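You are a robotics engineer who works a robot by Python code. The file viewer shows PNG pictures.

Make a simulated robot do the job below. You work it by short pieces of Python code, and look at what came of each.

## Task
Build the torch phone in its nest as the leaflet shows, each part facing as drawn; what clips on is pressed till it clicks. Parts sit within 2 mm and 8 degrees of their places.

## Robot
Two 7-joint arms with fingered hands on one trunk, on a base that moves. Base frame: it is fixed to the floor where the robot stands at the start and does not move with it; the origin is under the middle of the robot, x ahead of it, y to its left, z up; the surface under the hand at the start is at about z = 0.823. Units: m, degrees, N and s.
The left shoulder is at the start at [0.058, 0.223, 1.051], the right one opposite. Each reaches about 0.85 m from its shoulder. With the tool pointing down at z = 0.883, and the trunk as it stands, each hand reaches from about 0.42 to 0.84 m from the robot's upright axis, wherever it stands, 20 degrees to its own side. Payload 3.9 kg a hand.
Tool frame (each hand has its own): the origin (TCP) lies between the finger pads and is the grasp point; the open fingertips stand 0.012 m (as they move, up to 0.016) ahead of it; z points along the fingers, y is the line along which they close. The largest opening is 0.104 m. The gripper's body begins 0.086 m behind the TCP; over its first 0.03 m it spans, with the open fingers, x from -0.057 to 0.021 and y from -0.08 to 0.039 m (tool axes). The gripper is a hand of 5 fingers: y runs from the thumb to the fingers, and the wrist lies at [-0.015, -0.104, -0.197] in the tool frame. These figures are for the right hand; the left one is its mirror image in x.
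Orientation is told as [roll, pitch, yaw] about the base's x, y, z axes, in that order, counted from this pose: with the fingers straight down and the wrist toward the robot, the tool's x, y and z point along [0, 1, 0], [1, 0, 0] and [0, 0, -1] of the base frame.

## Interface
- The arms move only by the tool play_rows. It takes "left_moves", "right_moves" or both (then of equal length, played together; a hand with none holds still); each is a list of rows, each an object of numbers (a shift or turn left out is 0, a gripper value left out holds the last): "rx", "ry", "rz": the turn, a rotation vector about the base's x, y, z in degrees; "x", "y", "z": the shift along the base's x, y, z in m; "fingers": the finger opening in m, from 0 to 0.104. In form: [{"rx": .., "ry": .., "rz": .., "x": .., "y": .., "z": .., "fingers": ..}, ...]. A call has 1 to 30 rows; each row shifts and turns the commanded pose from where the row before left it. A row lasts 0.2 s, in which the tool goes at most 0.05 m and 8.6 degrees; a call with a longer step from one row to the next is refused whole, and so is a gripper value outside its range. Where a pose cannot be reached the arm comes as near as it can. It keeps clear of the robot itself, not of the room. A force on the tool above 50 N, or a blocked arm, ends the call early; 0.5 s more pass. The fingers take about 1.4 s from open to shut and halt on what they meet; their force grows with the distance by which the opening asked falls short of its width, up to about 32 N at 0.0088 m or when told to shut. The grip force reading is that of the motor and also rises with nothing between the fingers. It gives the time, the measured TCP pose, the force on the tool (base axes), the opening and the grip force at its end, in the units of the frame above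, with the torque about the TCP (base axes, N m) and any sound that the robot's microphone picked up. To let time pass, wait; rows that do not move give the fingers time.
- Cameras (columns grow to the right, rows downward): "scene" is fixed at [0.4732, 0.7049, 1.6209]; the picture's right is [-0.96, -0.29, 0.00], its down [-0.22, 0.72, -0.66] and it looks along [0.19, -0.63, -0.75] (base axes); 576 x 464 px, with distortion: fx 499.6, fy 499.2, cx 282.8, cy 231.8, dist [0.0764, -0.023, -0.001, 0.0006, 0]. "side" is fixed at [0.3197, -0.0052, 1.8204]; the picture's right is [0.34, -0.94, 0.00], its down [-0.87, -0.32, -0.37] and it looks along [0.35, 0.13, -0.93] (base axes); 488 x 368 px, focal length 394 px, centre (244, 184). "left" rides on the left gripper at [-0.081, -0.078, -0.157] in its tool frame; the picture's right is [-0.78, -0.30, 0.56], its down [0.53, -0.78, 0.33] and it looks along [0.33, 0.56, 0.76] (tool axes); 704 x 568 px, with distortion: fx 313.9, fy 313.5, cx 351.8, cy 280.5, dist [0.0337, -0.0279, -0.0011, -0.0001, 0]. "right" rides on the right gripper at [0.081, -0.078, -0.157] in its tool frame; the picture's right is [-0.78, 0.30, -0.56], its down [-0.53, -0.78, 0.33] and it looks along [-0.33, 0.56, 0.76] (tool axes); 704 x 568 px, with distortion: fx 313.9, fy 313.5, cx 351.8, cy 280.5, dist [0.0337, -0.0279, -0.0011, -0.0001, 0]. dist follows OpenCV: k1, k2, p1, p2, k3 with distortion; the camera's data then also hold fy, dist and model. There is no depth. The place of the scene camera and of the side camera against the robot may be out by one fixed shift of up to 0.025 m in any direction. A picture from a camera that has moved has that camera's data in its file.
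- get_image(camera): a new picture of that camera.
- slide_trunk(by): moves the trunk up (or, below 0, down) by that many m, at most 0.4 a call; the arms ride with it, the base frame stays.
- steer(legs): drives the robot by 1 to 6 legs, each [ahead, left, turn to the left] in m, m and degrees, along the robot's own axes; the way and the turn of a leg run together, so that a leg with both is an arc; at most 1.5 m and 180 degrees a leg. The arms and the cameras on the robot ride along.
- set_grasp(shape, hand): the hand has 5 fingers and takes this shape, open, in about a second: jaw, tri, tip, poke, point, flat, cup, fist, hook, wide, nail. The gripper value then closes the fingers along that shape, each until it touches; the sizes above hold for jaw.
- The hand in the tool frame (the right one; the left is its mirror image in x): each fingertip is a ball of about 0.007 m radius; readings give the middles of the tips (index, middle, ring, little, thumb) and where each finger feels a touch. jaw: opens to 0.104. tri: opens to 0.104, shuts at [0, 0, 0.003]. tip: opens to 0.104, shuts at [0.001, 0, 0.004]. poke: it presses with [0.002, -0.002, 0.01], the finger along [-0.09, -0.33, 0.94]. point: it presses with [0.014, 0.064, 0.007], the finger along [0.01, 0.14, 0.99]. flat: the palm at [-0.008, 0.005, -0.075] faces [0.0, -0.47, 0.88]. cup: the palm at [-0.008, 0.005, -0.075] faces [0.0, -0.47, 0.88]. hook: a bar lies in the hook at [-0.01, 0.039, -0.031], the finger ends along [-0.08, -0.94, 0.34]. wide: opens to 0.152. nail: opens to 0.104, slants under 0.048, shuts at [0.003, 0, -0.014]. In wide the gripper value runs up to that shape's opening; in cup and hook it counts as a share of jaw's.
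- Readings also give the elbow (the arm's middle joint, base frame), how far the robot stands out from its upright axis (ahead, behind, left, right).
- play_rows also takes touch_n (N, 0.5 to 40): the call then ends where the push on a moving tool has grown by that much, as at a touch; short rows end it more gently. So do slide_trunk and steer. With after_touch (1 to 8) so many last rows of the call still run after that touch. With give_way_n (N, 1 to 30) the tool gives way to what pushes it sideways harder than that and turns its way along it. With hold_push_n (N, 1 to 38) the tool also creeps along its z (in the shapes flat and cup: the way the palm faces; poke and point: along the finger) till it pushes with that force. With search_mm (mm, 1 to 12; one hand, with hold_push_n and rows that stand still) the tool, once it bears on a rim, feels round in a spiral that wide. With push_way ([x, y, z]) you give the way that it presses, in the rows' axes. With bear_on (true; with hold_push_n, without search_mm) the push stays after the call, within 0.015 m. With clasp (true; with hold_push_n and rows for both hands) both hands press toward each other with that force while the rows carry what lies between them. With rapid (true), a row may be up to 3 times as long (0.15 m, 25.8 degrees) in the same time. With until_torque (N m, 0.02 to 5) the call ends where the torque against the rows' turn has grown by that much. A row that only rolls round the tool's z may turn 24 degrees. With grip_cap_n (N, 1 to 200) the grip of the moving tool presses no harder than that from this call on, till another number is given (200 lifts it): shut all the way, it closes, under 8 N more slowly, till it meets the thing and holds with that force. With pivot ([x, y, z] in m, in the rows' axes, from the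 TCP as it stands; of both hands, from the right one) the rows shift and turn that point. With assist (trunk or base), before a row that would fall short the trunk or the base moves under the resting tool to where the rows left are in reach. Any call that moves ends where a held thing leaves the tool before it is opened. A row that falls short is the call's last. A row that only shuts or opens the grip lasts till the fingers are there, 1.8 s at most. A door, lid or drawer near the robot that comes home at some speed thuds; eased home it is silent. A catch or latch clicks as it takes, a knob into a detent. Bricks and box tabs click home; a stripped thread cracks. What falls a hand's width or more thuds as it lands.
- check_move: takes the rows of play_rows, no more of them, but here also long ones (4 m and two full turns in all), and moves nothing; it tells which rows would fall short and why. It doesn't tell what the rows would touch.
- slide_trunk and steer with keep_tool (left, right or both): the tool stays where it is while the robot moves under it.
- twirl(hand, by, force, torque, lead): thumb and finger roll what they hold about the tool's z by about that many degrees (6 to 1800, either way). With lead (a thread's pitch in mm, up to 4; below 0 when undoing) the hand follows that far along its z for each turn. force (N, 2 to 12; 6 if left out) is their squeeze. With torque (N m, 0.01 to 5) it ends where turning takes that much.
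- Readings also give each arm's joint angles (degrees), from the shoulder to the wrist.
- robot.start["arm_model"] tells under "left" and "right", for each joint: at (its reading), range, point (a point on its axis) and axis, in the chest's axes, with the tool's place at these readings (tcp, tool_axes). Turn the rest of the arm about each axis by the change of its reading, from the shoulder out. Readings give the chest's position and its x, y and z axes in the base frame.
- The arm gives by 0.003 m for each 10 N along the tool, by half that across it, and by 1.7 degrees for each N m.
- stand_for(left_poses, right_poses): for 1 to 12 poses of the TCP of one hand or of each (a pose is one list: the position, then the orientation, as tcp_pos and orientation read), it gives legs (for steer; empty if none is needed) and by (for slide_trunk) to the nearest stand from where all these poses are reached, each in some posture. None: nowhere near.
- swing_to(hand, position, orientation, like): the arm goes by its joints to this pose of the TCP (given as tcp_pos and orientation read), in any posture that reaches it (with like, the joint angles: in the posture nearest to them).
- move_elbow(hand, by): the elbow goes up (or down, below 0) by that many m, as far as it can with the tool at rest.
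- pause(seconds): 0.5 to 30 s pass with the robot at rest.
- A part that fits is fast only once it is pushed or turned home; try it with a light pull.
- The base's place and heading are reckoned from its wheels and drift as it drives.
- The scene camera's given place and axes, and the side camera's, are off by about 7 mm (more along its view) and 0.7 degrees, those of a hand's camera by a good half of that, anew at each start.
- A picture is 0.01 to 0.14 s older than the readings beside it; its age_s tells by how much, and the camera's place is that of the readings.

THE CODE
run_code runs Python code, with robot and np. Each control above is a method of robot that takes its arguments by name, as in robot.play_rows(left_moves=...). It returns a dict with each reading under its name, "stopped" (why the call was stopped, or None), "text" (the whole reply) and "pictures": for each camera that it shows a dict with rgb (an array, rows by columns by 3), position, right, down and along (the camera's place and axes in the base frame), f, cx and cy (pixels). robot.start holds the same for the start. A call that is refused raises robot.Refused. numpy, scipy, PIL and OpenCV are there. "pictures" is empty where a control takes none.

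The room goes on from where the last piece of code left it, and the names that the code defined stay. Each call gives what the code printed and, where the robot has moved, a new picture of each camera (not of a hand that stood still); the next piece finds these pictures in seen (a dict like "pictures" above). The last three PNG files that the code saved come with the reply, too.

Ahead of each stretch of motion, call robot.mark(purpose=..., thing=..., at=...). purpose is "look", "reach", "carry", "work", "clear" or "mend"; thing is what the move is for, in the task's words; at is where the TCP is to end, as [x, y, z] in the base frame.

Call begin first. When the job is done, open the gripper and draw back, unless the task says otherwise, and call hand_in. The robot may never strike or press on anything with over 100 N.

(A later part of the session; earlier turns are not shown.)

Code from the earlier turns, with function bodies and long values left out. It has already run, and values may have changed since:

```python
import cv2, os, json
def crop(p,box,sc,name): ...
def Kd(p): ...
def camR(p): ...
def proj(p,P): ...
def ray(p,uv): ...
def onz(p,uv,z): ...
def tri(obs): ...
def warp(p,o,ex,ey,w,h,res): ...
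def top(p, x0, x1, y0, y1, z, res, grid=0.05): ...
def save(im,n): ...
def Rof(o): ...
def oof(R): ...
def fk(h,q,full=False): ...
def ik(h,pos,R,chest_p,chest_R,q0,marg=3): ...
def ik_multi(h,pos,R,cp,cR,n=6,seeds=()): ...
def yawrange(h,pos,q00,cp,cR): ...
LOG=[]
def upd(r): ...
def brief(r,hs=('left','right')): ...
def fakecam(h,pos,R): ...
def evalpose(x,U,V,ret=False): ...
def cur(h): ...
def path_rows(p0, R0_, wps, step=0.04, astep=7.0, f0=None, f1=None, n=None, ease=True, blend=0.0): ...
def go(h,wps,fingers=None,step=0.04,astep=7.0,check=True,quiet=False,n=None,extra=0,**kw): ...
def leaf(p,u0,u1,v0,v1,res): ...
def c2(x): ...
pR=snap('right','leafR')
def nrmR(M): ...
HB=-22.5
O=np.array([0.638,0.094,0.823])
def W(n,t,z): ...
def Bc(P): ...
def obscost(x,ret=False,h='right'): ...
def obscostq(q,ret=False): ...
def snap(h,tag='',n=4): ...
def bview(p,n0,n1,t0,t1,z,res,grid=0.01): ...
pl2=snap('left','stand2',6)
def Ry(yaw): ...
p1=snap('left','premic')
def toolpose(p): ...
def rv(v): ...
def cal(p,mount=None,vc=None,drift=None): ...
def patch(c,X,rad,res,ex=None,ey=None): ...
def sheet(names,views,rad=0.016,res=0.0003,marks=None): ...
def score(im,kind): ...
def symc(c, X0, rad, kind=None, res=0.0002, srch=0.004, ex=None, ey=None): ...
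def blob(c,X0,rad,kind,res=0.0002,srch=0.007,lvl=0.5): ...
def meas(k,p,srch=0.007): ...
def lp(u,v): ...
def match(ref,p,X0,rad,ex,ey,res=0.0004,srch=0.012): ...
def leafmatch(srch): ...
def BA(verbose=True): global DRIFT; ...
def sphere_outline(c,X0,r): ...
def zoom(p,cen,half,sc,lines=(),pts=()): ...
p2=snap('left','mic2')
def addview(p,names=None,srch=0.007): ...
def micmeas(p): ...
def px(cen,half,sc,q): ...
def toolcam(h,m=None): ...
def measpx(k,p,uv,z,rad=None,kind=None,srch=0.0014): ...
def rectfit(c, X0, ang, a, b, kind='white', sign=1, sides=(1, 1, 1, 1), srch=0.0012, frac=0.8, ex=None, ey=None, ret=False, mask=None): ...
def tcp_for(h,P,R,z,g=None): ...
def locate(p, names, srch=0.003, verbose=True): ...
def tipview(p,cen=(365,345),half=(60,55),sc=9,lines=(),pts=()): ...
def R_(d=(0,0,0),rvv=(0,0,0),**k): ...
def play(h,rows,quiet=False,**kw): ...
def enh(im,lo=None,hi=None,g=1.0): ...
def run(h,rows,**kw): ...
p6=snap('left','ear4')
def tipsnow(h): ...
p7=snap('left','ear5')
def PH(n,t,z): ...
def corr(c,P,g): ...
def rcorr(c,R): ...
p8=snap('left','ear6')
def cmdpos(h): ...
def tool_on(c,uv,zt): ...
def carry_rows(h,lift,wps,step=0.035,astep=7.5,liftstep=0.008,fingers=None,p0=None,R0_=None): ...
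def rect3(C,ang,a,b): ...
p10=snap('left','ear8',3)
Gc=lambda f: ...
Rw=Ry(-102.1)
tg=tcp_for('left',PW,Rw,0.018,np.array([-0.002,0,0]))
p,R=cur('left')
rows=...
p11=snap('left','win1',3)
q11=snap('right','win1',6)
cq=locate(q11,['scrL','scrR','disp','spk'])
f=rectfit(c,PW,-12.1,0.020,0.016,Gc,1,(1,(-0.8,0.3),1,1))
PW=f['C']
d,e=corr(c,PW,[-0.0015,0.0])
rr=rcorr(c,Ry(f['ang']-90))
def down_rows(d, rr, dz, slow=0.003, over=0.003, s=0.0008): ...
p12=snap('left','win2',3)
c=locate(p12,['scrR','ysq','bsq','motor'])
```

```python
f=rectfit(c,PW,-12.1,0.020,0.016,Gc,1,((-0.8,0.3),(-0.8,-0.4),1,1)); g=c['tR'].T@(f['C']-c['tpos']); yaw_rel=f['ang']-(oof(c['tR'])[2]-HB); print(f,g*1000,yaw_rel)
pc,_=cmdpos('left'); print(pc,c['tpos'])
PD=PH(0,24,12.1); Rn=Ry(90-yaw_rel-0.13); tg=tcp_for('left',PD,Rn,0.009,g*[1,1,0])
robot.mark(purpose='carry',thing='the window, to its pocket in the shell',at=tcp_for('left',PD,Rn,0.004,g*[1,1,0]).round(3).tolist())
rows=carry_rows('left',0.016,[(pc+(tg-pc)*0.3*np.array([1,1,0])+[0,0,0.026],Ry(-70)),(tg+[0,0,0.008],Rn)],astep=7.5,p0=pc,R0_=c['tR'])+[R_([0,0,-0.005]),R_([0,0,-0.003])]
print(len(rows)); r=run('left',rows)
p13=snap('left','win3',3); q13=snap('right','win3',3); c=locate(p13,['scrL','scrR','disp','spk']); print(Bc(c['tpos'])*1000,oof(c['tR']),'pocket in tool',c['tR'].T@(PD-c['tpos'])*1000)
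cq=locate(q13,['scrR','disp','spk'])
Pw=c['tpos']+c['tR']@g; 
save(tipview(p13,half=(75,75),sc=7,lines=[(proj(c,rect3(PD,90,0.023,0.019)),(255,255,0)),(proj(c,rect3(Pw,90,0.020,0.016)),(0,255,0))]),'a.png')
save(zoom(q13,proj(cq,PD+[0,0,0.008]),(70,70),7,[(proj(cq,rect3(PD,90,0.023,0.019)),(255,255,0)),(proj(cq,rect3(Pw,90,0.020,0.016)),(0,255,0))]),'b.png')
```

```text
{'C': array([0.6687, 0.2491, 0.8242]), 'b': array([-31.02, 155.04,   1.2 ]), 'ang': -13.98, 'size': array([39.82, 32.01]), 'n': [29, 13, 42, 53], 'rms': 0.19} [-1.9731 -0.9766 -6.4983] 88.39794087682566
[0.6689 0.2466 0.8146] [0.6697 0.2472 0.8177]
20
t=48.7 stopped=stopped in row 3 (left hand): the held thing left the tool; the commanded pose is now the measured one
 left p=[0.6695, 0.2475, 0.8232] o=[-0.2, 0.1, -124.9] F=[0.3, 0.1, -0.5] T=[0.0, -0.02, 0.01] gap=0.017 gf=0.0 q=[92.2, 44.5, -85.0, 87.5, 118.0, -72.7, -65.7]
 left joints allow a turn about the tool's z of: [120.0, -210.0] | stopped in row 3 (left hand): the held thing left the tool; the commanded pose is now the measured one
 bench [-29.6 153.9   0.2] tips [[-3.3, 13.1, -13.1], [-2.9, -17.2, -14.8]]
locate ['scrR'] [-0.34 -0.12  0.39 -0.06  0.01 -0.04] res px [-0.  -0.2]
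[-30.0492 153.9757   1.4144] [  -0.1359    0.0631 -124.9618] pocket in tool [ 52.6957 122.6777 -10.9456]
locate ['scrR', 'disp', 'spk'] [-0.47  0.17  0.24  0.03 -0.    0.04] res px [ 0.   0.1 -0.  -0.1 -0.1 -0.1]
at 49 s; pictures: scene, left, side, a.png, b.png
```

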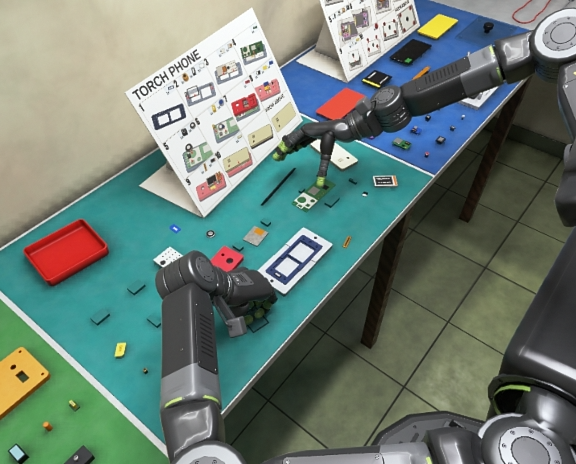

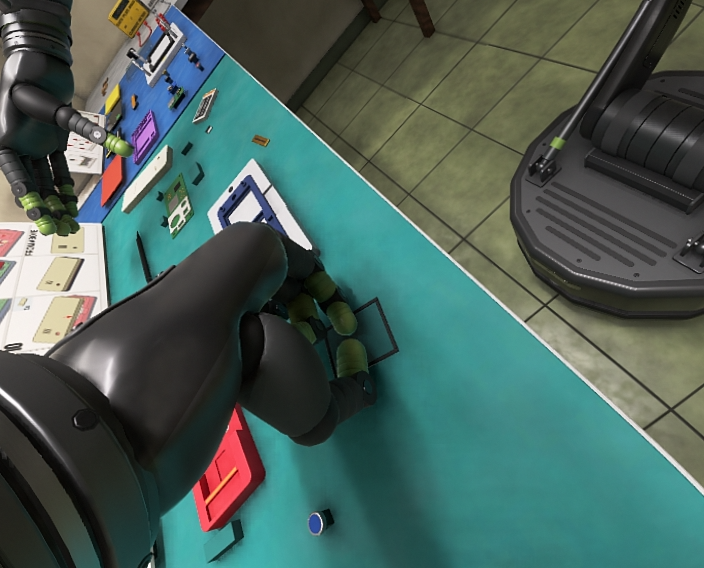

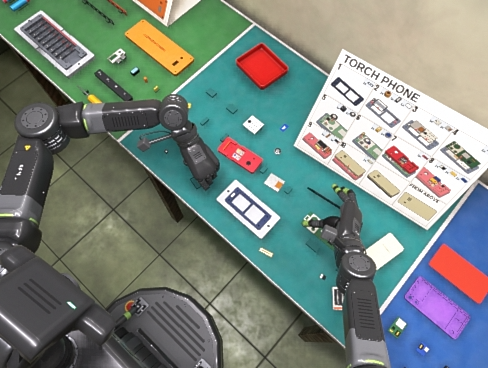

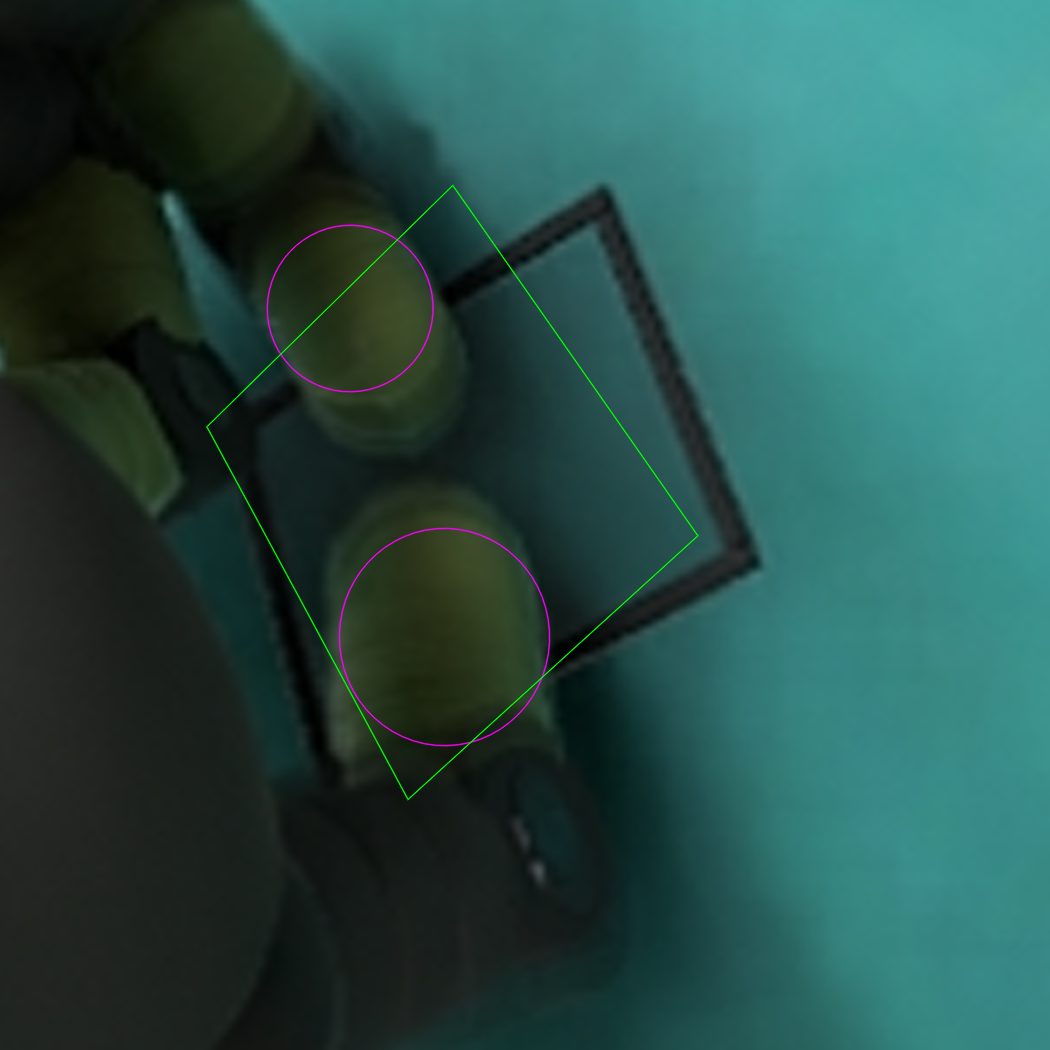

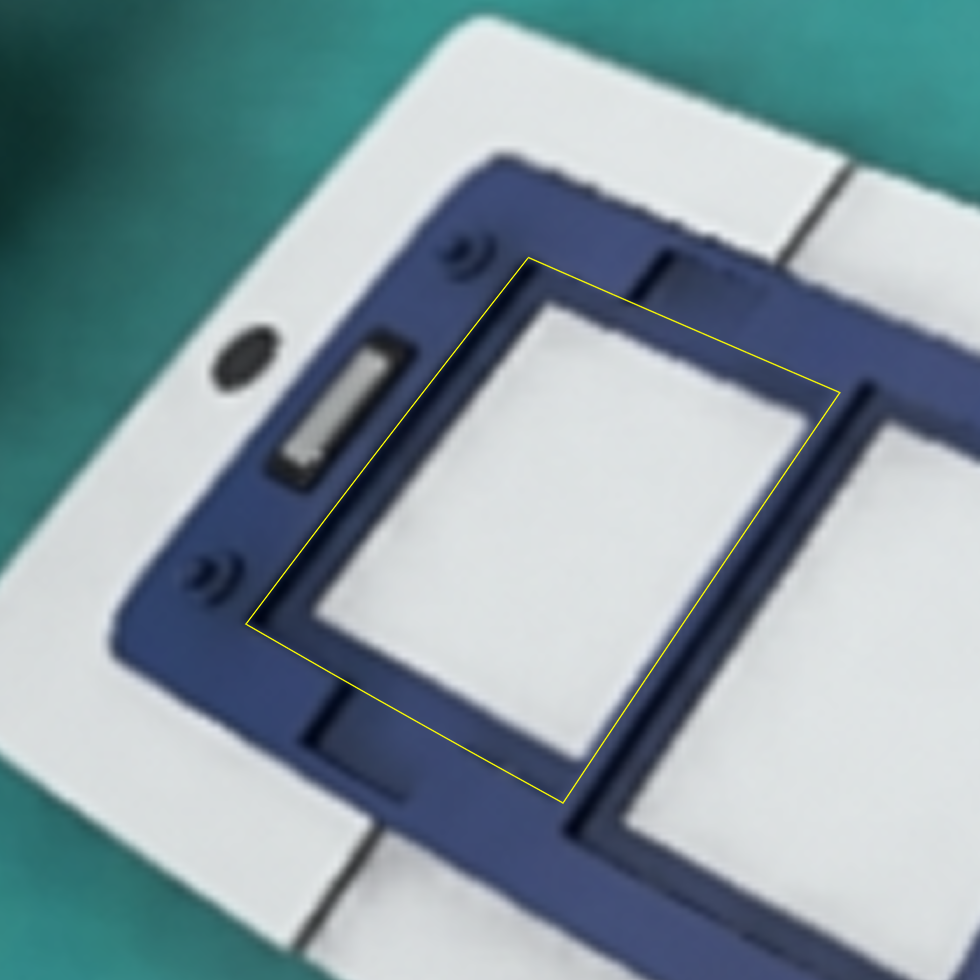

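```python
ims=[zoom(pR,(320,460),20,14),zoom(p1,(398,452),20,14)]
ims2=[enh(zoom(p2,(342,314),20,14),0,160),enh(zoom(p11,(332,296),20,14),0,120)]
save(np.vstack([np.hstack(ims),np.hstack(ims2)]),'a.png')
save(np.hstack([zoom(p10,(130,160),(75,75),7)]),'b.png')
q=snap('right','x',6); save(enh(zoom(q,(50,400),(50,70),8),0,160),'c.png')
print(tipsnow('left')*1000)
```

```text
[[ -4.1933   7.1393 -12.7979]
 [  8.2348  -2.8963 -47.8241]
 [ 24.5141  -5.7514 -55.876 ]
 [ 36.124   -6.5641 -62.9151]
 [ -2.3719 -11.2138 -15.7723]]
at 49 s; pictures: scene, side, a.png, b.png, c.png
```

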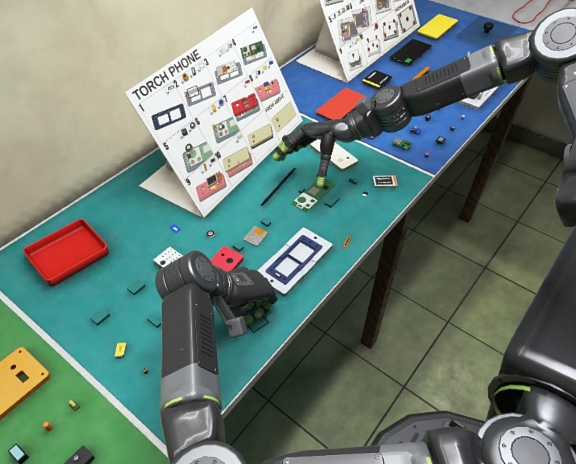

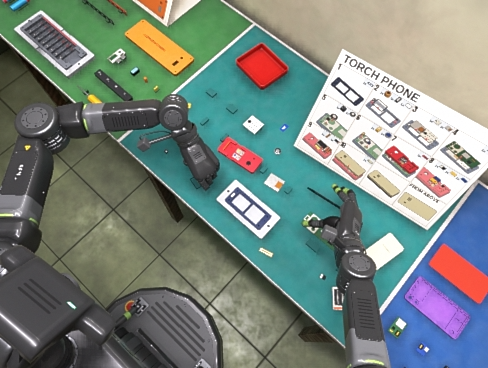

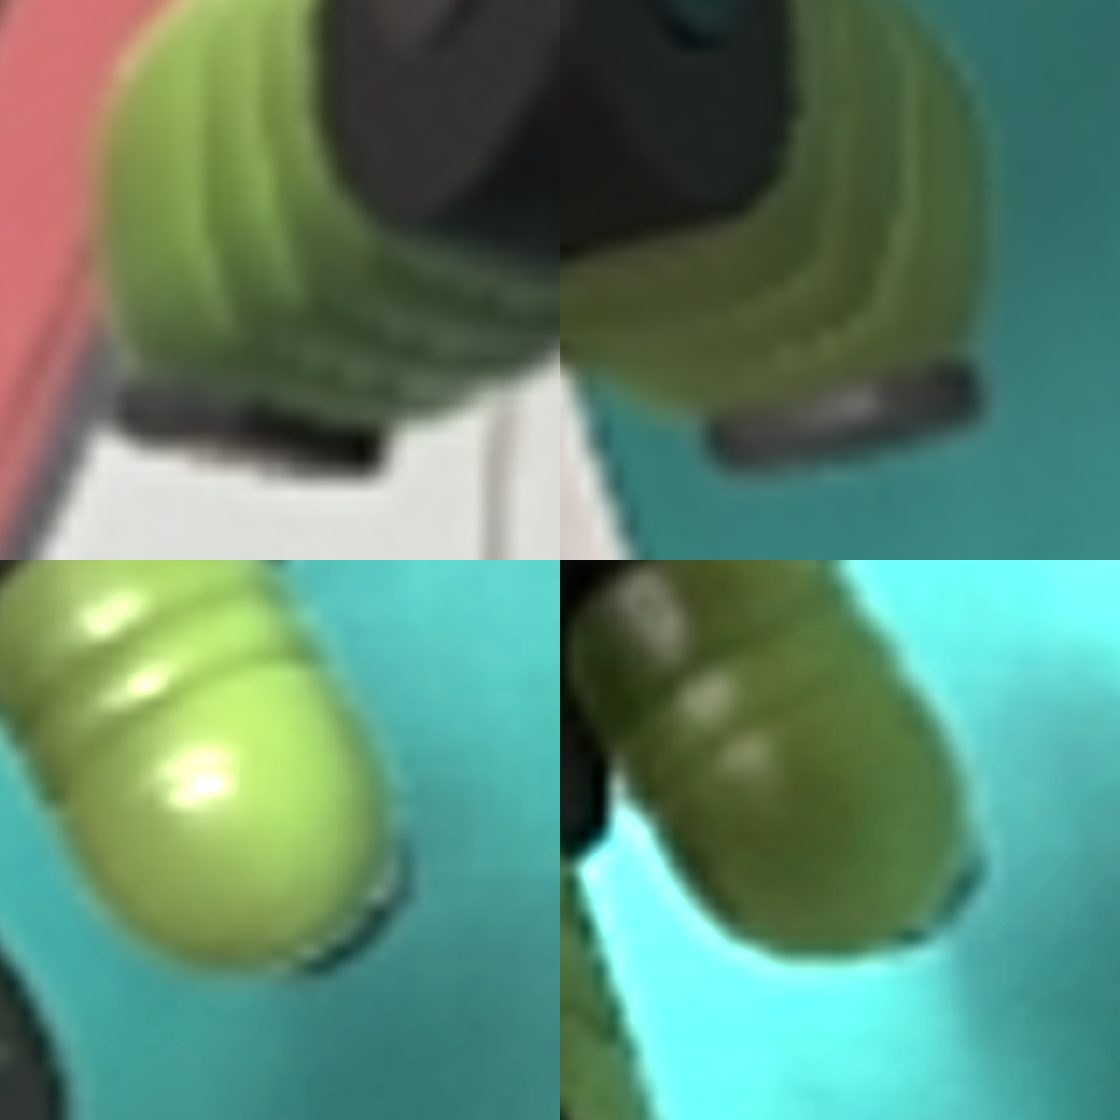

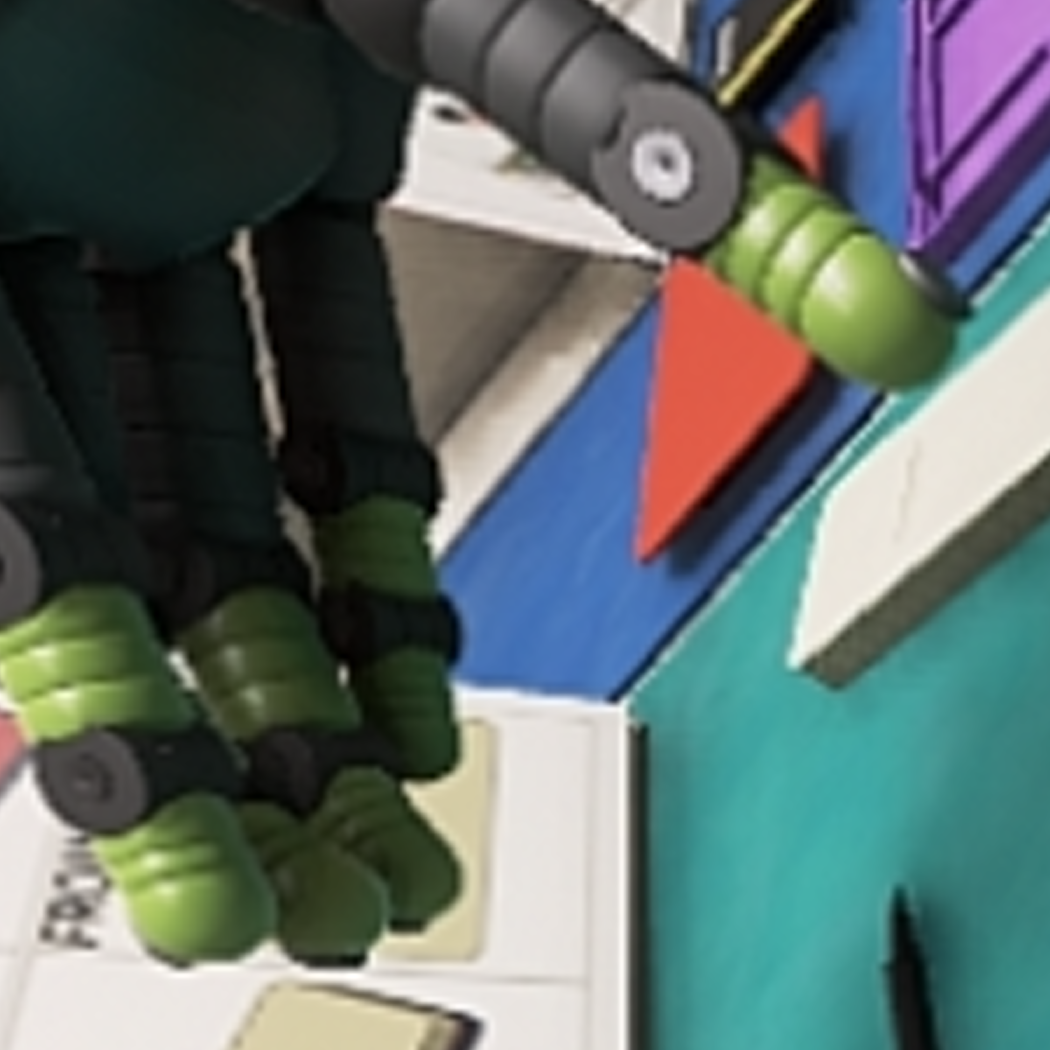

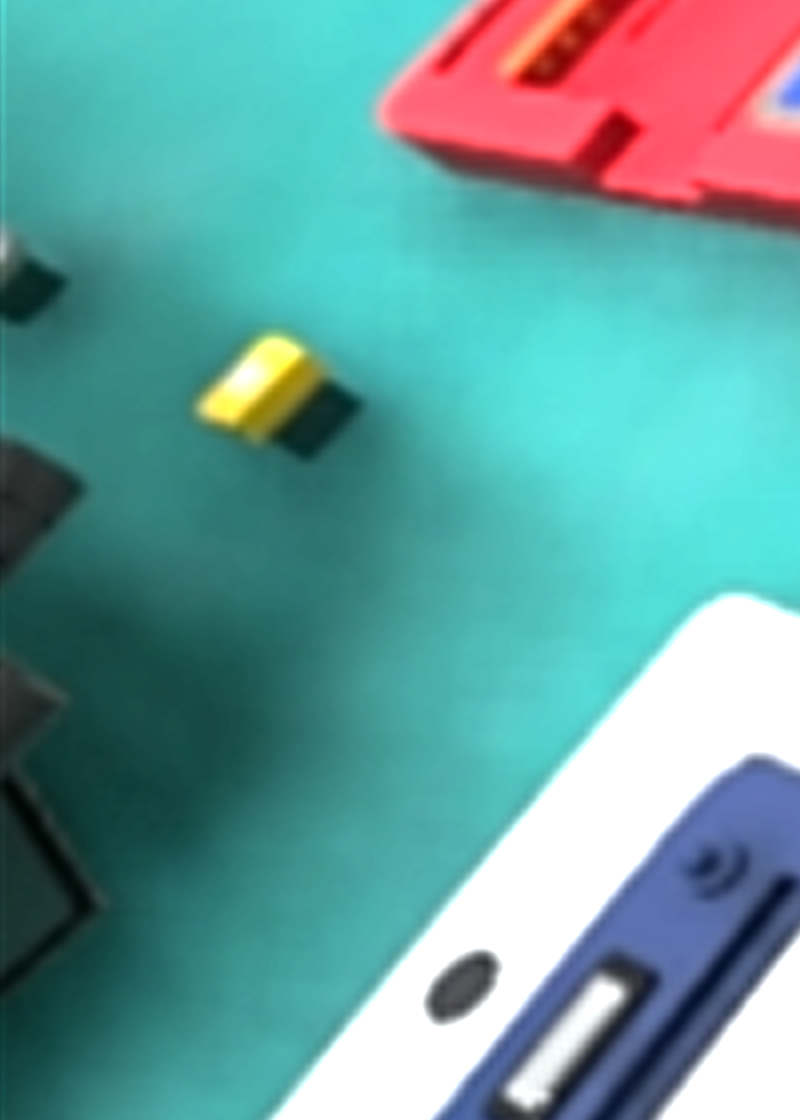

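```python
p14=snap('left','win4',3); c=locate(p14,['scrR','motor'])
f=rectfit(c,W(-0.031,0.155,0.0012),-14,0.020,0.016,Gc,1,((-0.8,0.0),(-0.85,-0.45),1,(-0.8,-0.1))); print(f); PW=f['C']
def Rl(yaw,lean=0,roll=0): return Ry(yaw)@rv([np.radians(-lean),0,0])@rv([0,np.radians(roll),0])
Rw=Rl(f['ang']-90+0.8,1.5); rr=rcorr(c,Rw); d=PW-(c['tpos']+Rw@np.array([-0.002,-0.001,-0.0065])); d[2]=0; print(d*1000,rr,Bc(c['tpos'])*1000)
robot.mark(purpose='mend',thing='the window, gripped anew after it slipped',at=tcp_for('left',PW,Rw,-0.006).round(3).tolist())
r=play('left',[R_(d,rr,fingers=0.040),R_(),R_(),R_()])
r=play('left',[R_([0,0,-0.004])]+[R_([0,0,-0.0008])]*9,touch_n=3.5)
```

```text
locate ['scrR', 'motor'] [-0.26 -0.2   0.44 -0.04  0.   -0.06] res px [-0.  -0.1 -0.   0. ]
{'C': array([0.6683, 0.2485, 0.8242]), 'b': array([-31.15, 154.37,   1.2 ]), 'ang': -13.95, 'size': array([39.9 , 31.85]), 'n': [21, 13, 42, 22], 'rms': 0.13}
[-0.0014 -1.2526  0.    ] [-1.3693  0.8024 -0.6722] [-29.9515 153.9364   1.4691]
t=50.1 stopped=None
 left p=[0.6674, 0.2457, 0.8235] o=[0.0, -1.5, -125.7] F=[-0.7, 0.7, 0.5] T=[0.0, -0.01, -0.03] gap=0.04 gf=0.0 q=[91.4, 44.5, -84.2, 86.5, 119.4, -72.9, -67.6]
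 left joints allow a turn about the tool's z of: [120.0, -210.0]
 bench [-30.9 151.4   0.5] tips [[-0.3, 26.8, -14.2], [-1.4, -28.0, -15.4]]
t=52.4 stopped=stopped in row 9 (left hand): the force on the tool changed by as much as was asked; the commanded pose now lies on the row's line, as far along as the tool got
 left p=[0.667, 0.2459, 0.8172] o=[-0.2, -1.4, -125.7] F=[0.8, 0.1, 0.7] T=[0.02, 0.0, 0.0] gap=0.0405 gf=0.0 q=[90.6, 44.4, -84.1, 86.5, 118.8, -72.5, -67.9]
 left_touch: [-, -, -, -, [0.0004, -0.0291, -0.0063]] | left joints allow a turn about the tool's z of: [120.0, -210.0] | stopped in row 9 (left hand): the force on the tool changed by as much as was asked; the commanded pose now lies on the row's line, as far along as the tool got
 bench [-31.3 151.4  -5.8] tips [[-0.3, 26.8, -14.2], [-1.4, -28.0, -15.4]]
at 52 s; pictures: scene, left, side
```

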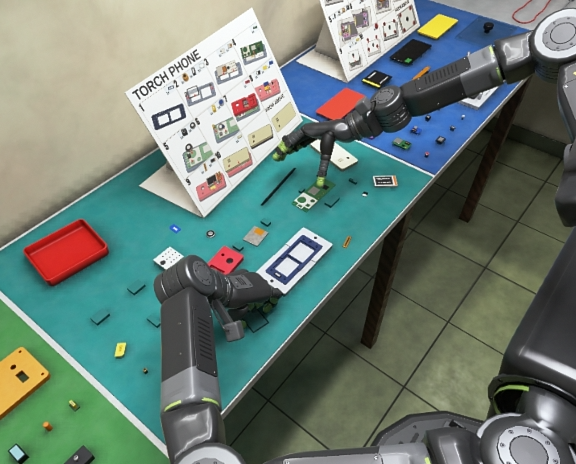

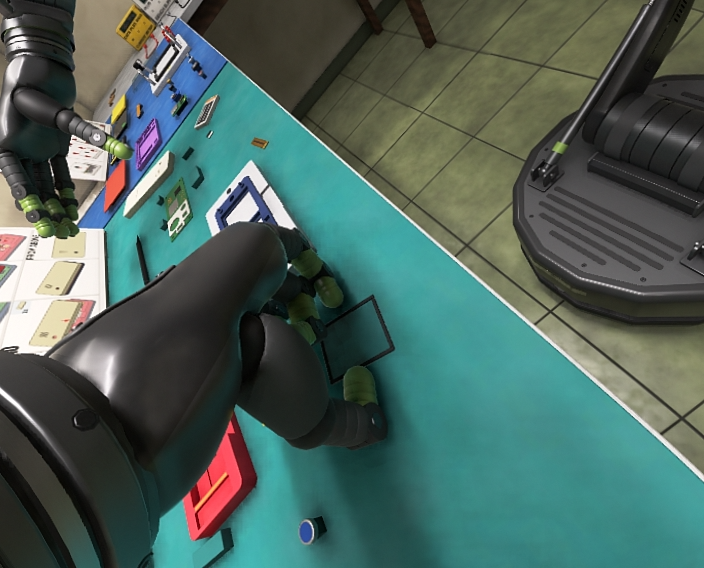

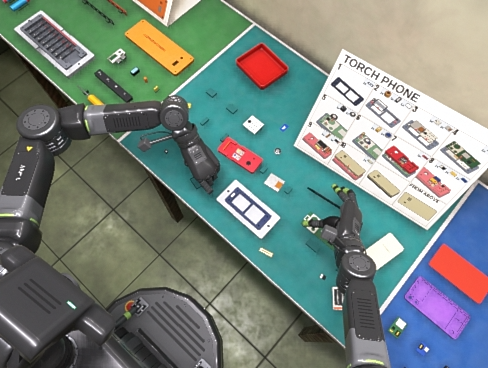

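```python
GC={'left':np.array([0.0022,-0.0012,-0.0072]),'right':np.array([-0.0022,-0.0012,-0.0072])}   # middle between the nail corners
def tcp3(P,R,g): return np.asarray(P)-R@g
pc,_=cmdpos('left'); Rc_=cur('left')[1]
Rw=Rl(f['ang']-90,0.0,-22); tg=tcp3(W(*Bc(PW)[:2],0.0042),Rw,GC['left']); print(Bc(pc)*1000,Bc(tg)*1000,oof(Rw))
rows=carry_rows('left',0.004,[(tg,Rw)],astep=7,p0=pc)
r=run('left',rows)
p15=snap('left','win5',3); c=locate(p15,['scrR','motor','scrL','ysq','bsq']); print(Bc(c['tpos']+c['tR']@GC['left'])*1000,Bc(PW)*1000,rcorr(c,Rw))
save(tipview(p15,half=(75,75),sc=7),'a.png')
```

```text
[-30.276  151.6366  -6.6425] [-36.0414 154.3501  -1.6516] [ -22.      0.   -126.45]
t=53.9 stopped=None
 left p=[0.6637, 0.251, 0.8217] o=[-21.7, -0.1, -126.1] F=[-0.2, -0.1, 0.0] T=[-0.01, 0.01, -0.02] gap=0.0407 gf=0.0 q=[91.7, 32.5, -86.2, 66.1, 126.1, -92.4, -63.7]
 left joints allow a turn about the tool's z of: [40.0, -230.0]
 bench [-36.3 154.9  -1.3] tips [[-0.3, 26.8, -14.2], [-1.4, -28.0, -15.4]]
locate ['scrR', 'motor'] [ 0.85 -0.29  0.39  0.   -0.01 -0.04] res px [ 0.  -0.  -0.1  0. ]
[-29.9931 154.9113   5.3943] [-31.1549 154.3728   1.2   ] [ 0.2904  0.1323 -0.3179]
at 54 s; pictures: scene, left, side, a.png
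```

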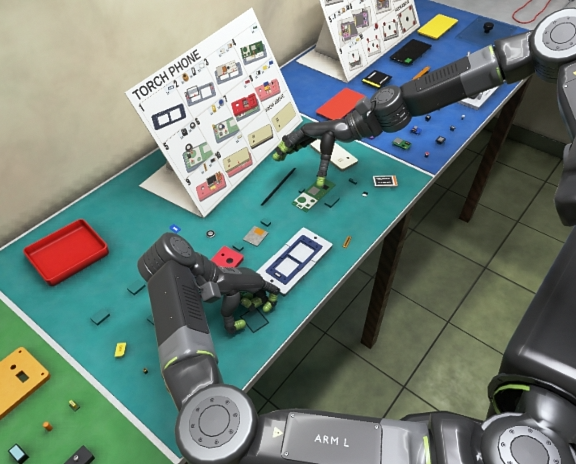

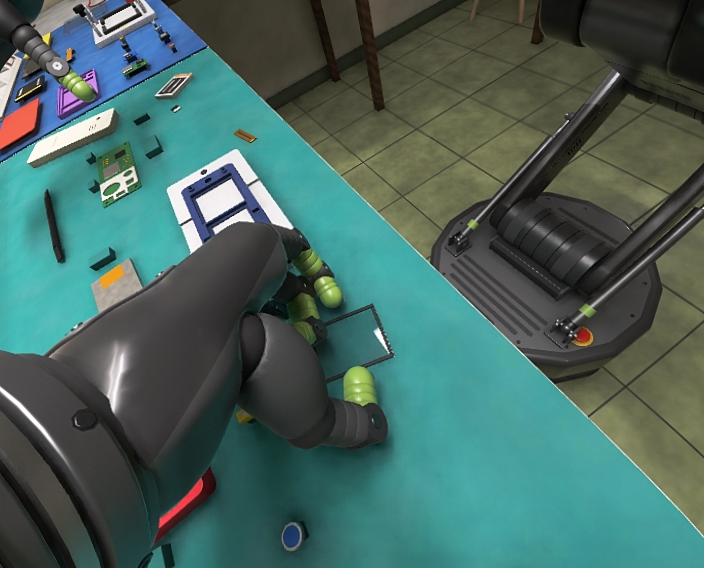

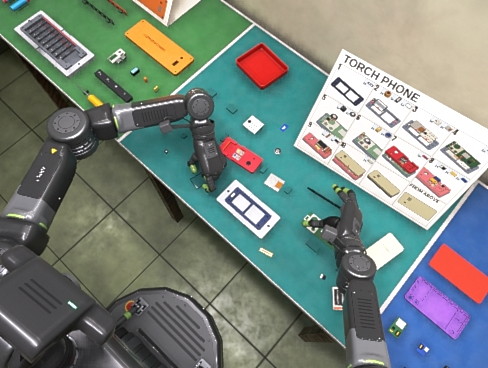

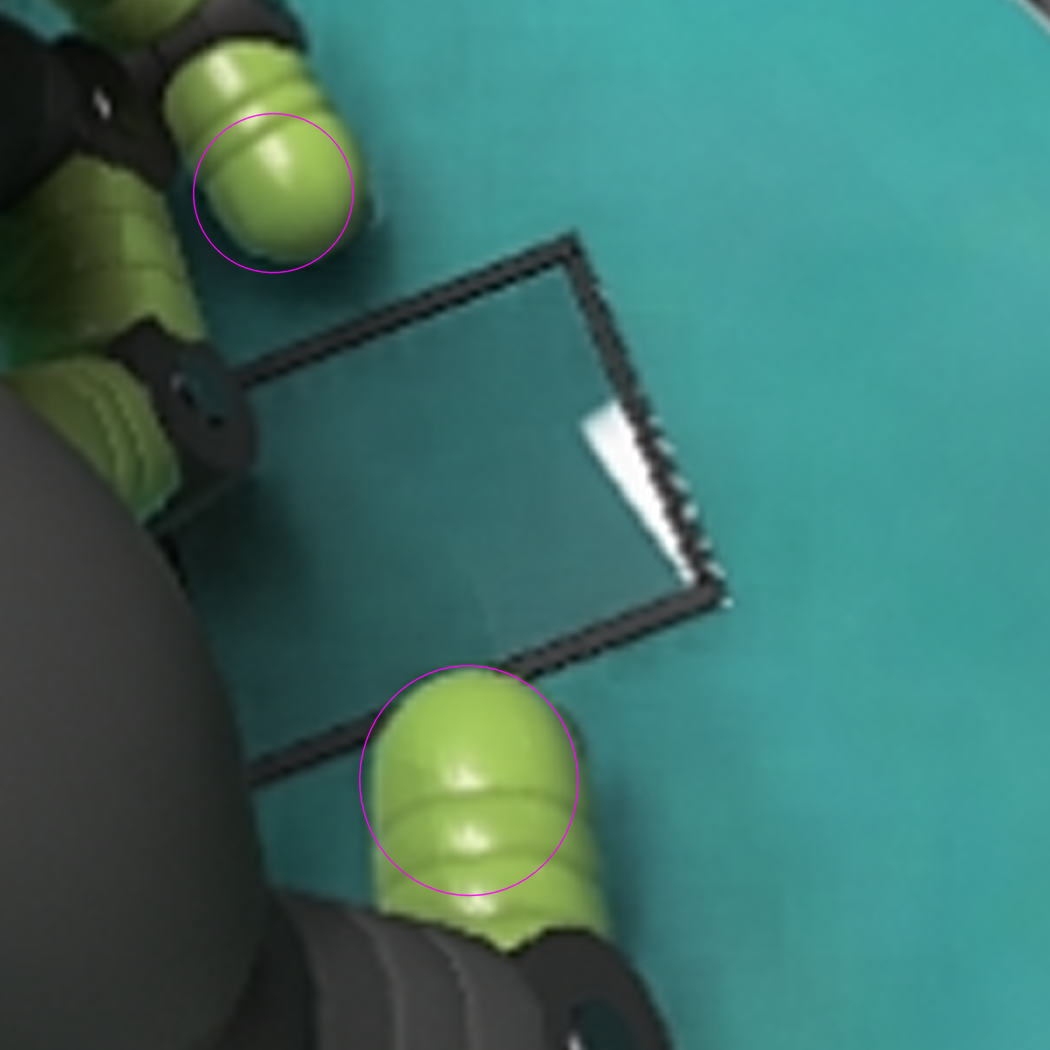

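```python
f=rectfit(c,PW,-14,0.020,0.016,Gc,1,(0,(-0.85,-0.2),(0.1,0.8),(-0.8,0.4))); print(f)
d=f['C']-(c['tpos']+c['tR']@GC['left']); d[2]=0; print(d*1000)
r=play('left',[R_(d+[0,0,-0.002])]+[R_([0,0,-0.0008])]*8,touch_n=3.5)
r=play('left',[R_([0,0,-0.0008]),R_(),R_()])
```

```text
{'C': array([0.668 , 0.2484, 0.8242]), 'b': array([-31.31, 154.11,   1.2 ]), 'ang': -13.93, 'size': array([40.  , 31.81]), 'n': [0, 21, 18, 40], 'rms': 0.07}
[-1.5222 -0.236   0.    ]
t=55.9 stopped=stopped in row 7 (left hand): the force on the tool changed by as much as was asked; the commanded pose now lies on the row's line, as far along as the tool got
 left p=[0.663, 0.2504, 0.8164] o=[-21.6, -0.1, -126.1] F=[0.2, 0.3, 1.1] T=[0.0, 0.02, -0.01] gap=0.0407 gf=0.0 q=[91.2, 32.6, -86.1, 66.6, 125.7, -91.9, -63.6]
 left_touch: [-, -, -, -, [0.0035, -0.0308, -0.007]] | left joints allow a turn about the tool's z of: [40.0, -230.0] | stopped in row 7 (left hand): the force on the tool changed by as much as was asked; the commanded pose now lies on the row's line, as far along as the tool got
 bench [-36.8 154.1  -6.6] tips [[-0.3, 26.8, -14.2], [-1.4, -28.0, -15.4]]
t=56.9 stopped=None
 left p=[0.6628, 0.2504, 0.8164] o=[-21.7, -0.1, -126.1] F=[0.4, 0.6, 1.9] T=[-0.02, 0.06, 0.01] gap=0.0408 gf=0.1 q=[91.2, 32.6, -86.1, 66.7, 125.7, -91.9, -63.6]
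 left_touch: [[0.0027, 0.0229, -0.007], -, -, -, [0.0033, -0.0308, -0.0074]] | left joints allow a turn about the tool's z of: [40.0, -230.0]
 bench [-36.9 154.   -6.6] tips [[-0.3, 26.8, -14.2], [-2.5, -28.3, -15.1]]
at 57 s; pictures: scene, left, side
```

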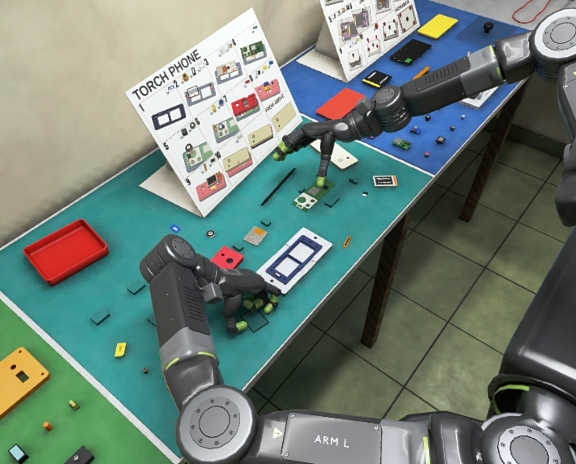

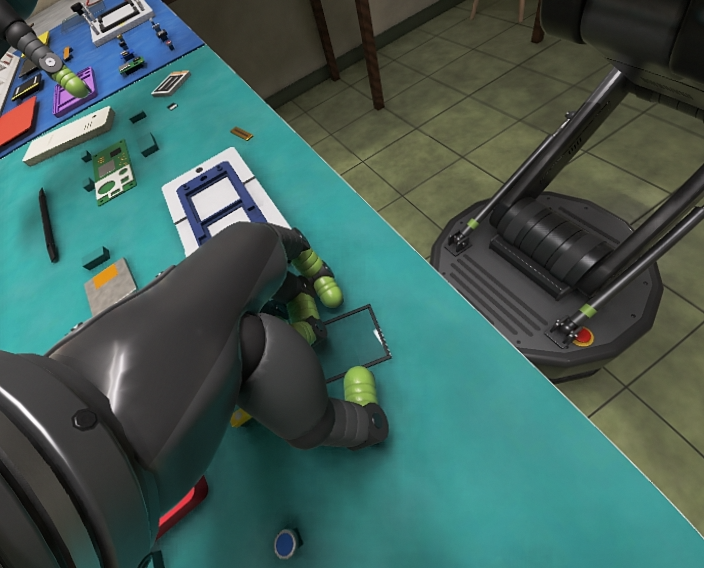

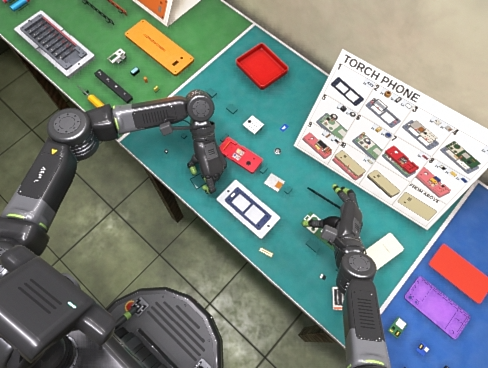

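```python
BA(1)
def matz(pa,pb,n,t,rad=0.015,zs=np.arange(-0.002,0.0041,0.00025)):
    out=[]
    for z in zs:
        a,b=[patch(cal(p),W(n,t,z),rad,0.0004).astype(np.float32)[...,1] for p in (pa,pb)]
        a,b=[np.log(cv2.GaussianBlur(i,(0,0),2.0)+1)-np.log(cv2.GaussianBlur(i,(0,0),6)+1) for i in (a,b)]
        out.append(np.corrcoef(a[8:-8,8:-8].ravel(),b[8:-8,8:-8].ravel())[0,1])
    k=int(np.argmax(out)); return round(zs[k]*1000,2),round(out[k],2)
for pa,pb in ((p7,p11),(p7,p15),(p6,p15),(p7,p10),(p8,p14)):
    print(pa['tag'],pb['tag'],[matz(pa,pb,n,t) for n,t in ((-0.075,0.13),(-0.075,0.17),(-0.07,0.1),(-0.045,0.205))])
def tri_rect(ps,C0,ang,a,b,kind,sign,sides,z0):
    obs=[]
    for p,s in zip(ps,sides):
        cc=cal(p); f=rectfit(cc,np.r_[C0[:2],O[2]+z0],ang,a,b,kind,sign,s,srch=0.0016); obs.append((cc,proj(cc,f['C'])))
    Y,res=tri(obs); return Bc(Y)*1000,res
al=(1,1,1,1)
print(tri_rect([pl2,LOG[0],p11],W(-0.0305,0.1536,0),-12.1,0.020,0.016,Gc,1,[al,al,(1,(-0.8,0.3),1,1)],0.0012))
print(tri_rect([p14,p15],W(-0.031,0.154,0),-14,0.020,0.016,Gc,1,[((-0.8,0.0),(-0.85,-0.45),1,(-0.8,-0.1)),(0,(-0.85,-0.2),(0.1,0.8),(-0.8,0.4))],0.0012))
save(np.vstack([enh(bview(cal(p),-0.13,-0.04,0.10,0.2,0.001,0.0001,0.01)) for p in (p11,)]),'a.png')
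save(enh(zoom(p6,(515,425),(35,35),14)),'b.png')
```

```text
cost 49.4 n 286
L [ 0.64  0.19 -0.55  0.36  0.15  0.2 ] +- [0.23 0.22 0.35 0.06 0.04 0.04]
R [ 6.31  1.63  4.14  0.2   0.43 -0.06] +- [0.46 0.31 0.39 0.07 0.05 0.05]
drift [-1.3229 -1.8077 -0.1553]
ear5 win1 [(np.float64(-0.25), np.float64(0.15)), (np.float64(-0.5), np.float64(0.27)), (np.float64(0.0), np.float64(0.6)), (np.float64(2.5), np.float64(0.11))]
ear5 win5 [(np.float64(0.25), np.float64(0.24)), (np.float64(-0.5), np.float64(0.28)), (np.float64(0.25), np.float64(0.21)), (np.float64(4.0), np.float64(-0.07))]
ear4 win5 [(np.float64(0.25), np.float64(0.57)), (np.float64(0.5), np.float64(0.72)), (np.float64(0.75), np.float64(0.45)), (np.float64(-2.0), np.float64(0.3))]
numpy/lib/_function_base_impl.py:3065: RuntimeWarning: invalid value encountered in divide
  c /= stddev[:, None]
numpy/lib/_function_base_impl.py:3066: RuntimeWarning: invalid value encountered in divide
  c /= stddev[None, :]
ear5 ear8 [(np.float64(-2.0), np.float64(-0.05)), (np.float64(4.0), np.float64(-0.05)), (np.float64(0.25), np.float64(0.57)), (np.float64(-2.0), np.float64(nan))]
ear6 win4 [(np.float64(3.25), np.float64(0.27)), (np.float64(3.5), np.float64(0.43)), (np.float64(0.0), np.float64(0.39)), (np.float64(-0.25), np.float64(0.19))]
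(array([-30.3444, 153.7422,   0.0717]), [array([0.2, 0.1]), array([-0.2,  0.1]), array([-0.5,  0.5])])
(array([-31.3874, 154.5622,   1.6021]), [array([-0.1, -0.2]), array([0.1, 0.2])])
at 57 s; pictures: a.png, b.png
```

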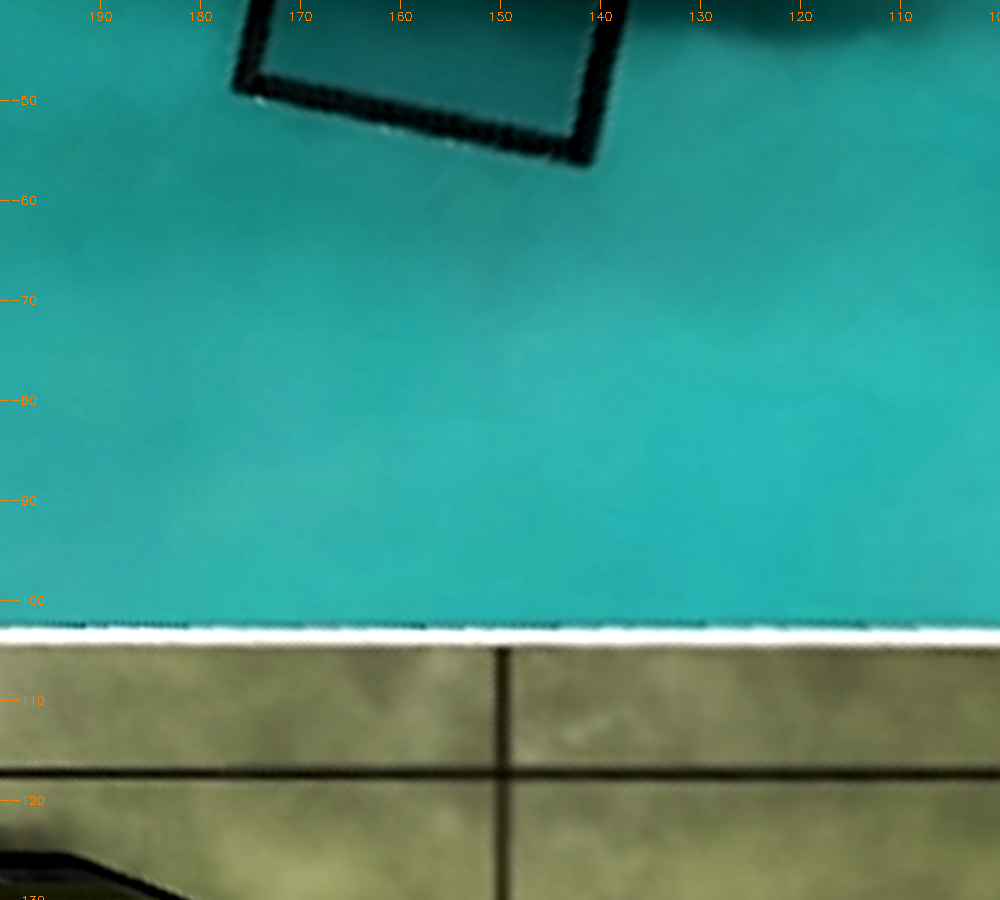

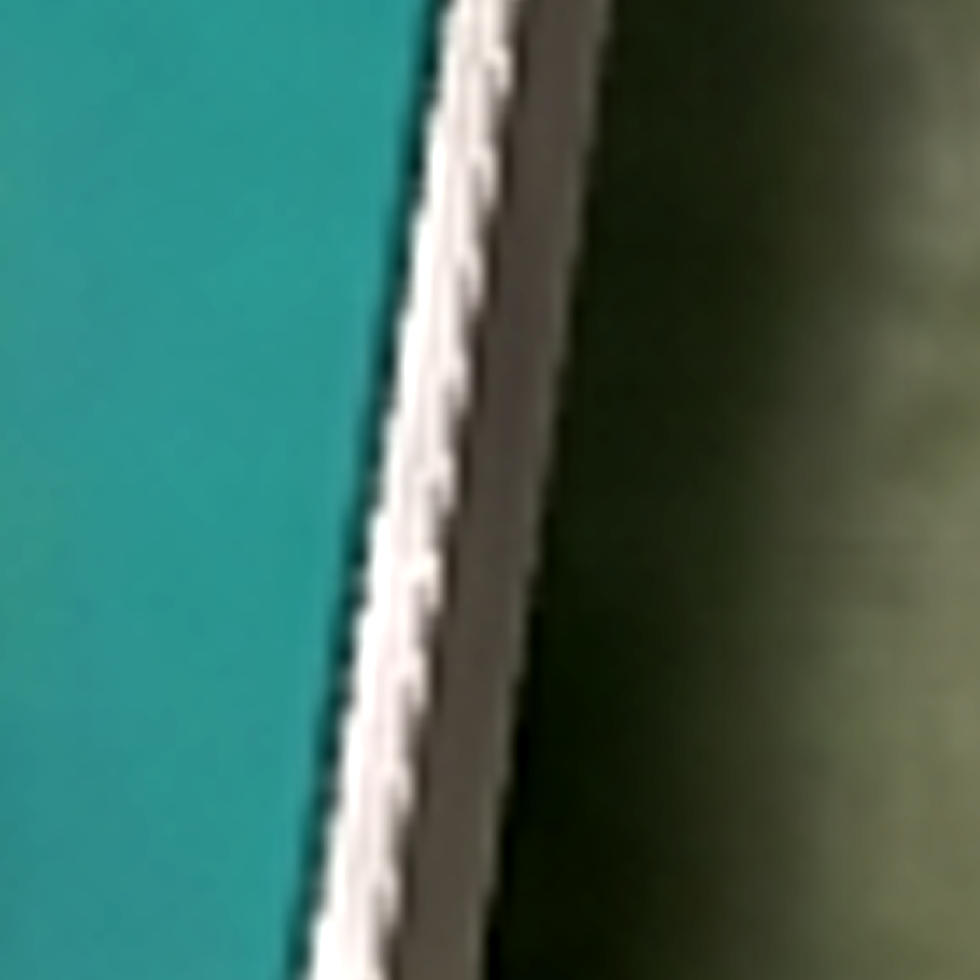

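```python
pc,_=cmdpos('left'); Rc_=cur('left')[1]
Rw=Rl(-104,0.7,-2); tg=tcp3(W(-0.0313,0.1543,0.0030),Rw,np.array([-0.001,-0.0012,-0.0066]))
rows=carry_rows('left',0.0035,[(tg,Rw)],astep=7,p0=pc)
r=run('left',rows)
r=play('left',[R_([0,0,-0.0008])]*8,touch_n=3.5)
r=play('left',[R_([0,0,-0.001]),R_(),R_()])
```

```text
t=58.5 stopped=None
 left p=[0.667, 0.2478, 0.819] o=[-1.9, -0.4, -126.6] F=[0.2, 0.1, -1.1] T=[-0.02, 0.0, -0.04] gap=0.0408 gf=0.0 q=[89.6, 42.9, -81.8, 84.7, 117.6, -76.4, -67.0]
 left joints allow a turn about the tool's z of: [120.0, -210.0]
 bench [-32.1 153.2  -4. ] tips [[-0.3, 26.8, -14.2], [-1.4, -27.9, -14.9]]
t=60.6 stopped=stopped in row 8 (left hand): the force on the tool changed by as much as was asked; the commanded pose now lies on the row's line, as far along as the tool got
 left p=[0.6691, 0.2477, 0.8154] o=[-2.1, -0.5, -126.6] F=[-1.6, -0.2, 0.9] T=[0.0, 0.04, -0.01] gap=0.0409 gf=0.1 q=[89.2, 42.8, -81.7, 84.3, 117.5, -76.5, -67.4]
 left_touch: [[-0.0045, 0.0234, -0.006], -, -, -, -] | left joints allow a turn about the tool's z of: [120.0, -210.0] | stopped in row 8 (left hand): the force on the tool changed by as much as was asked; the commanded pose now lies on the row's line, as far along as the tool got
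 bench [-30.1 153.9  -7.6] tips [[-0.3, 26.8, -14.2], [-1.4, -27.9, -14.9]]
t=61.4 stopped=None
 left p=[0.669, 0.2476, 0.8158] o=[-1.9, -0.6, -126.6] F=[0.2, -1.1, 3.8] T=[-0.08, 0.03, 0.01] gap=0.0404 gf=0.1 q=[89.2, 42.8, -81.6, 84.4, 117.5, -76.4, -67.3]
 left_touch: [[-0.0051, 0.0239, -0.0062], -, -, -, -] | left joints allow a turn about the tool's z of: [120.0, -210.0]
 bench [-30.1 153.8  -7.2] tips [[-0.3, 26.8, -14.2], [-1.4, -27.9, -14.9]]
at 61 s; pictures: scene, left, side
```

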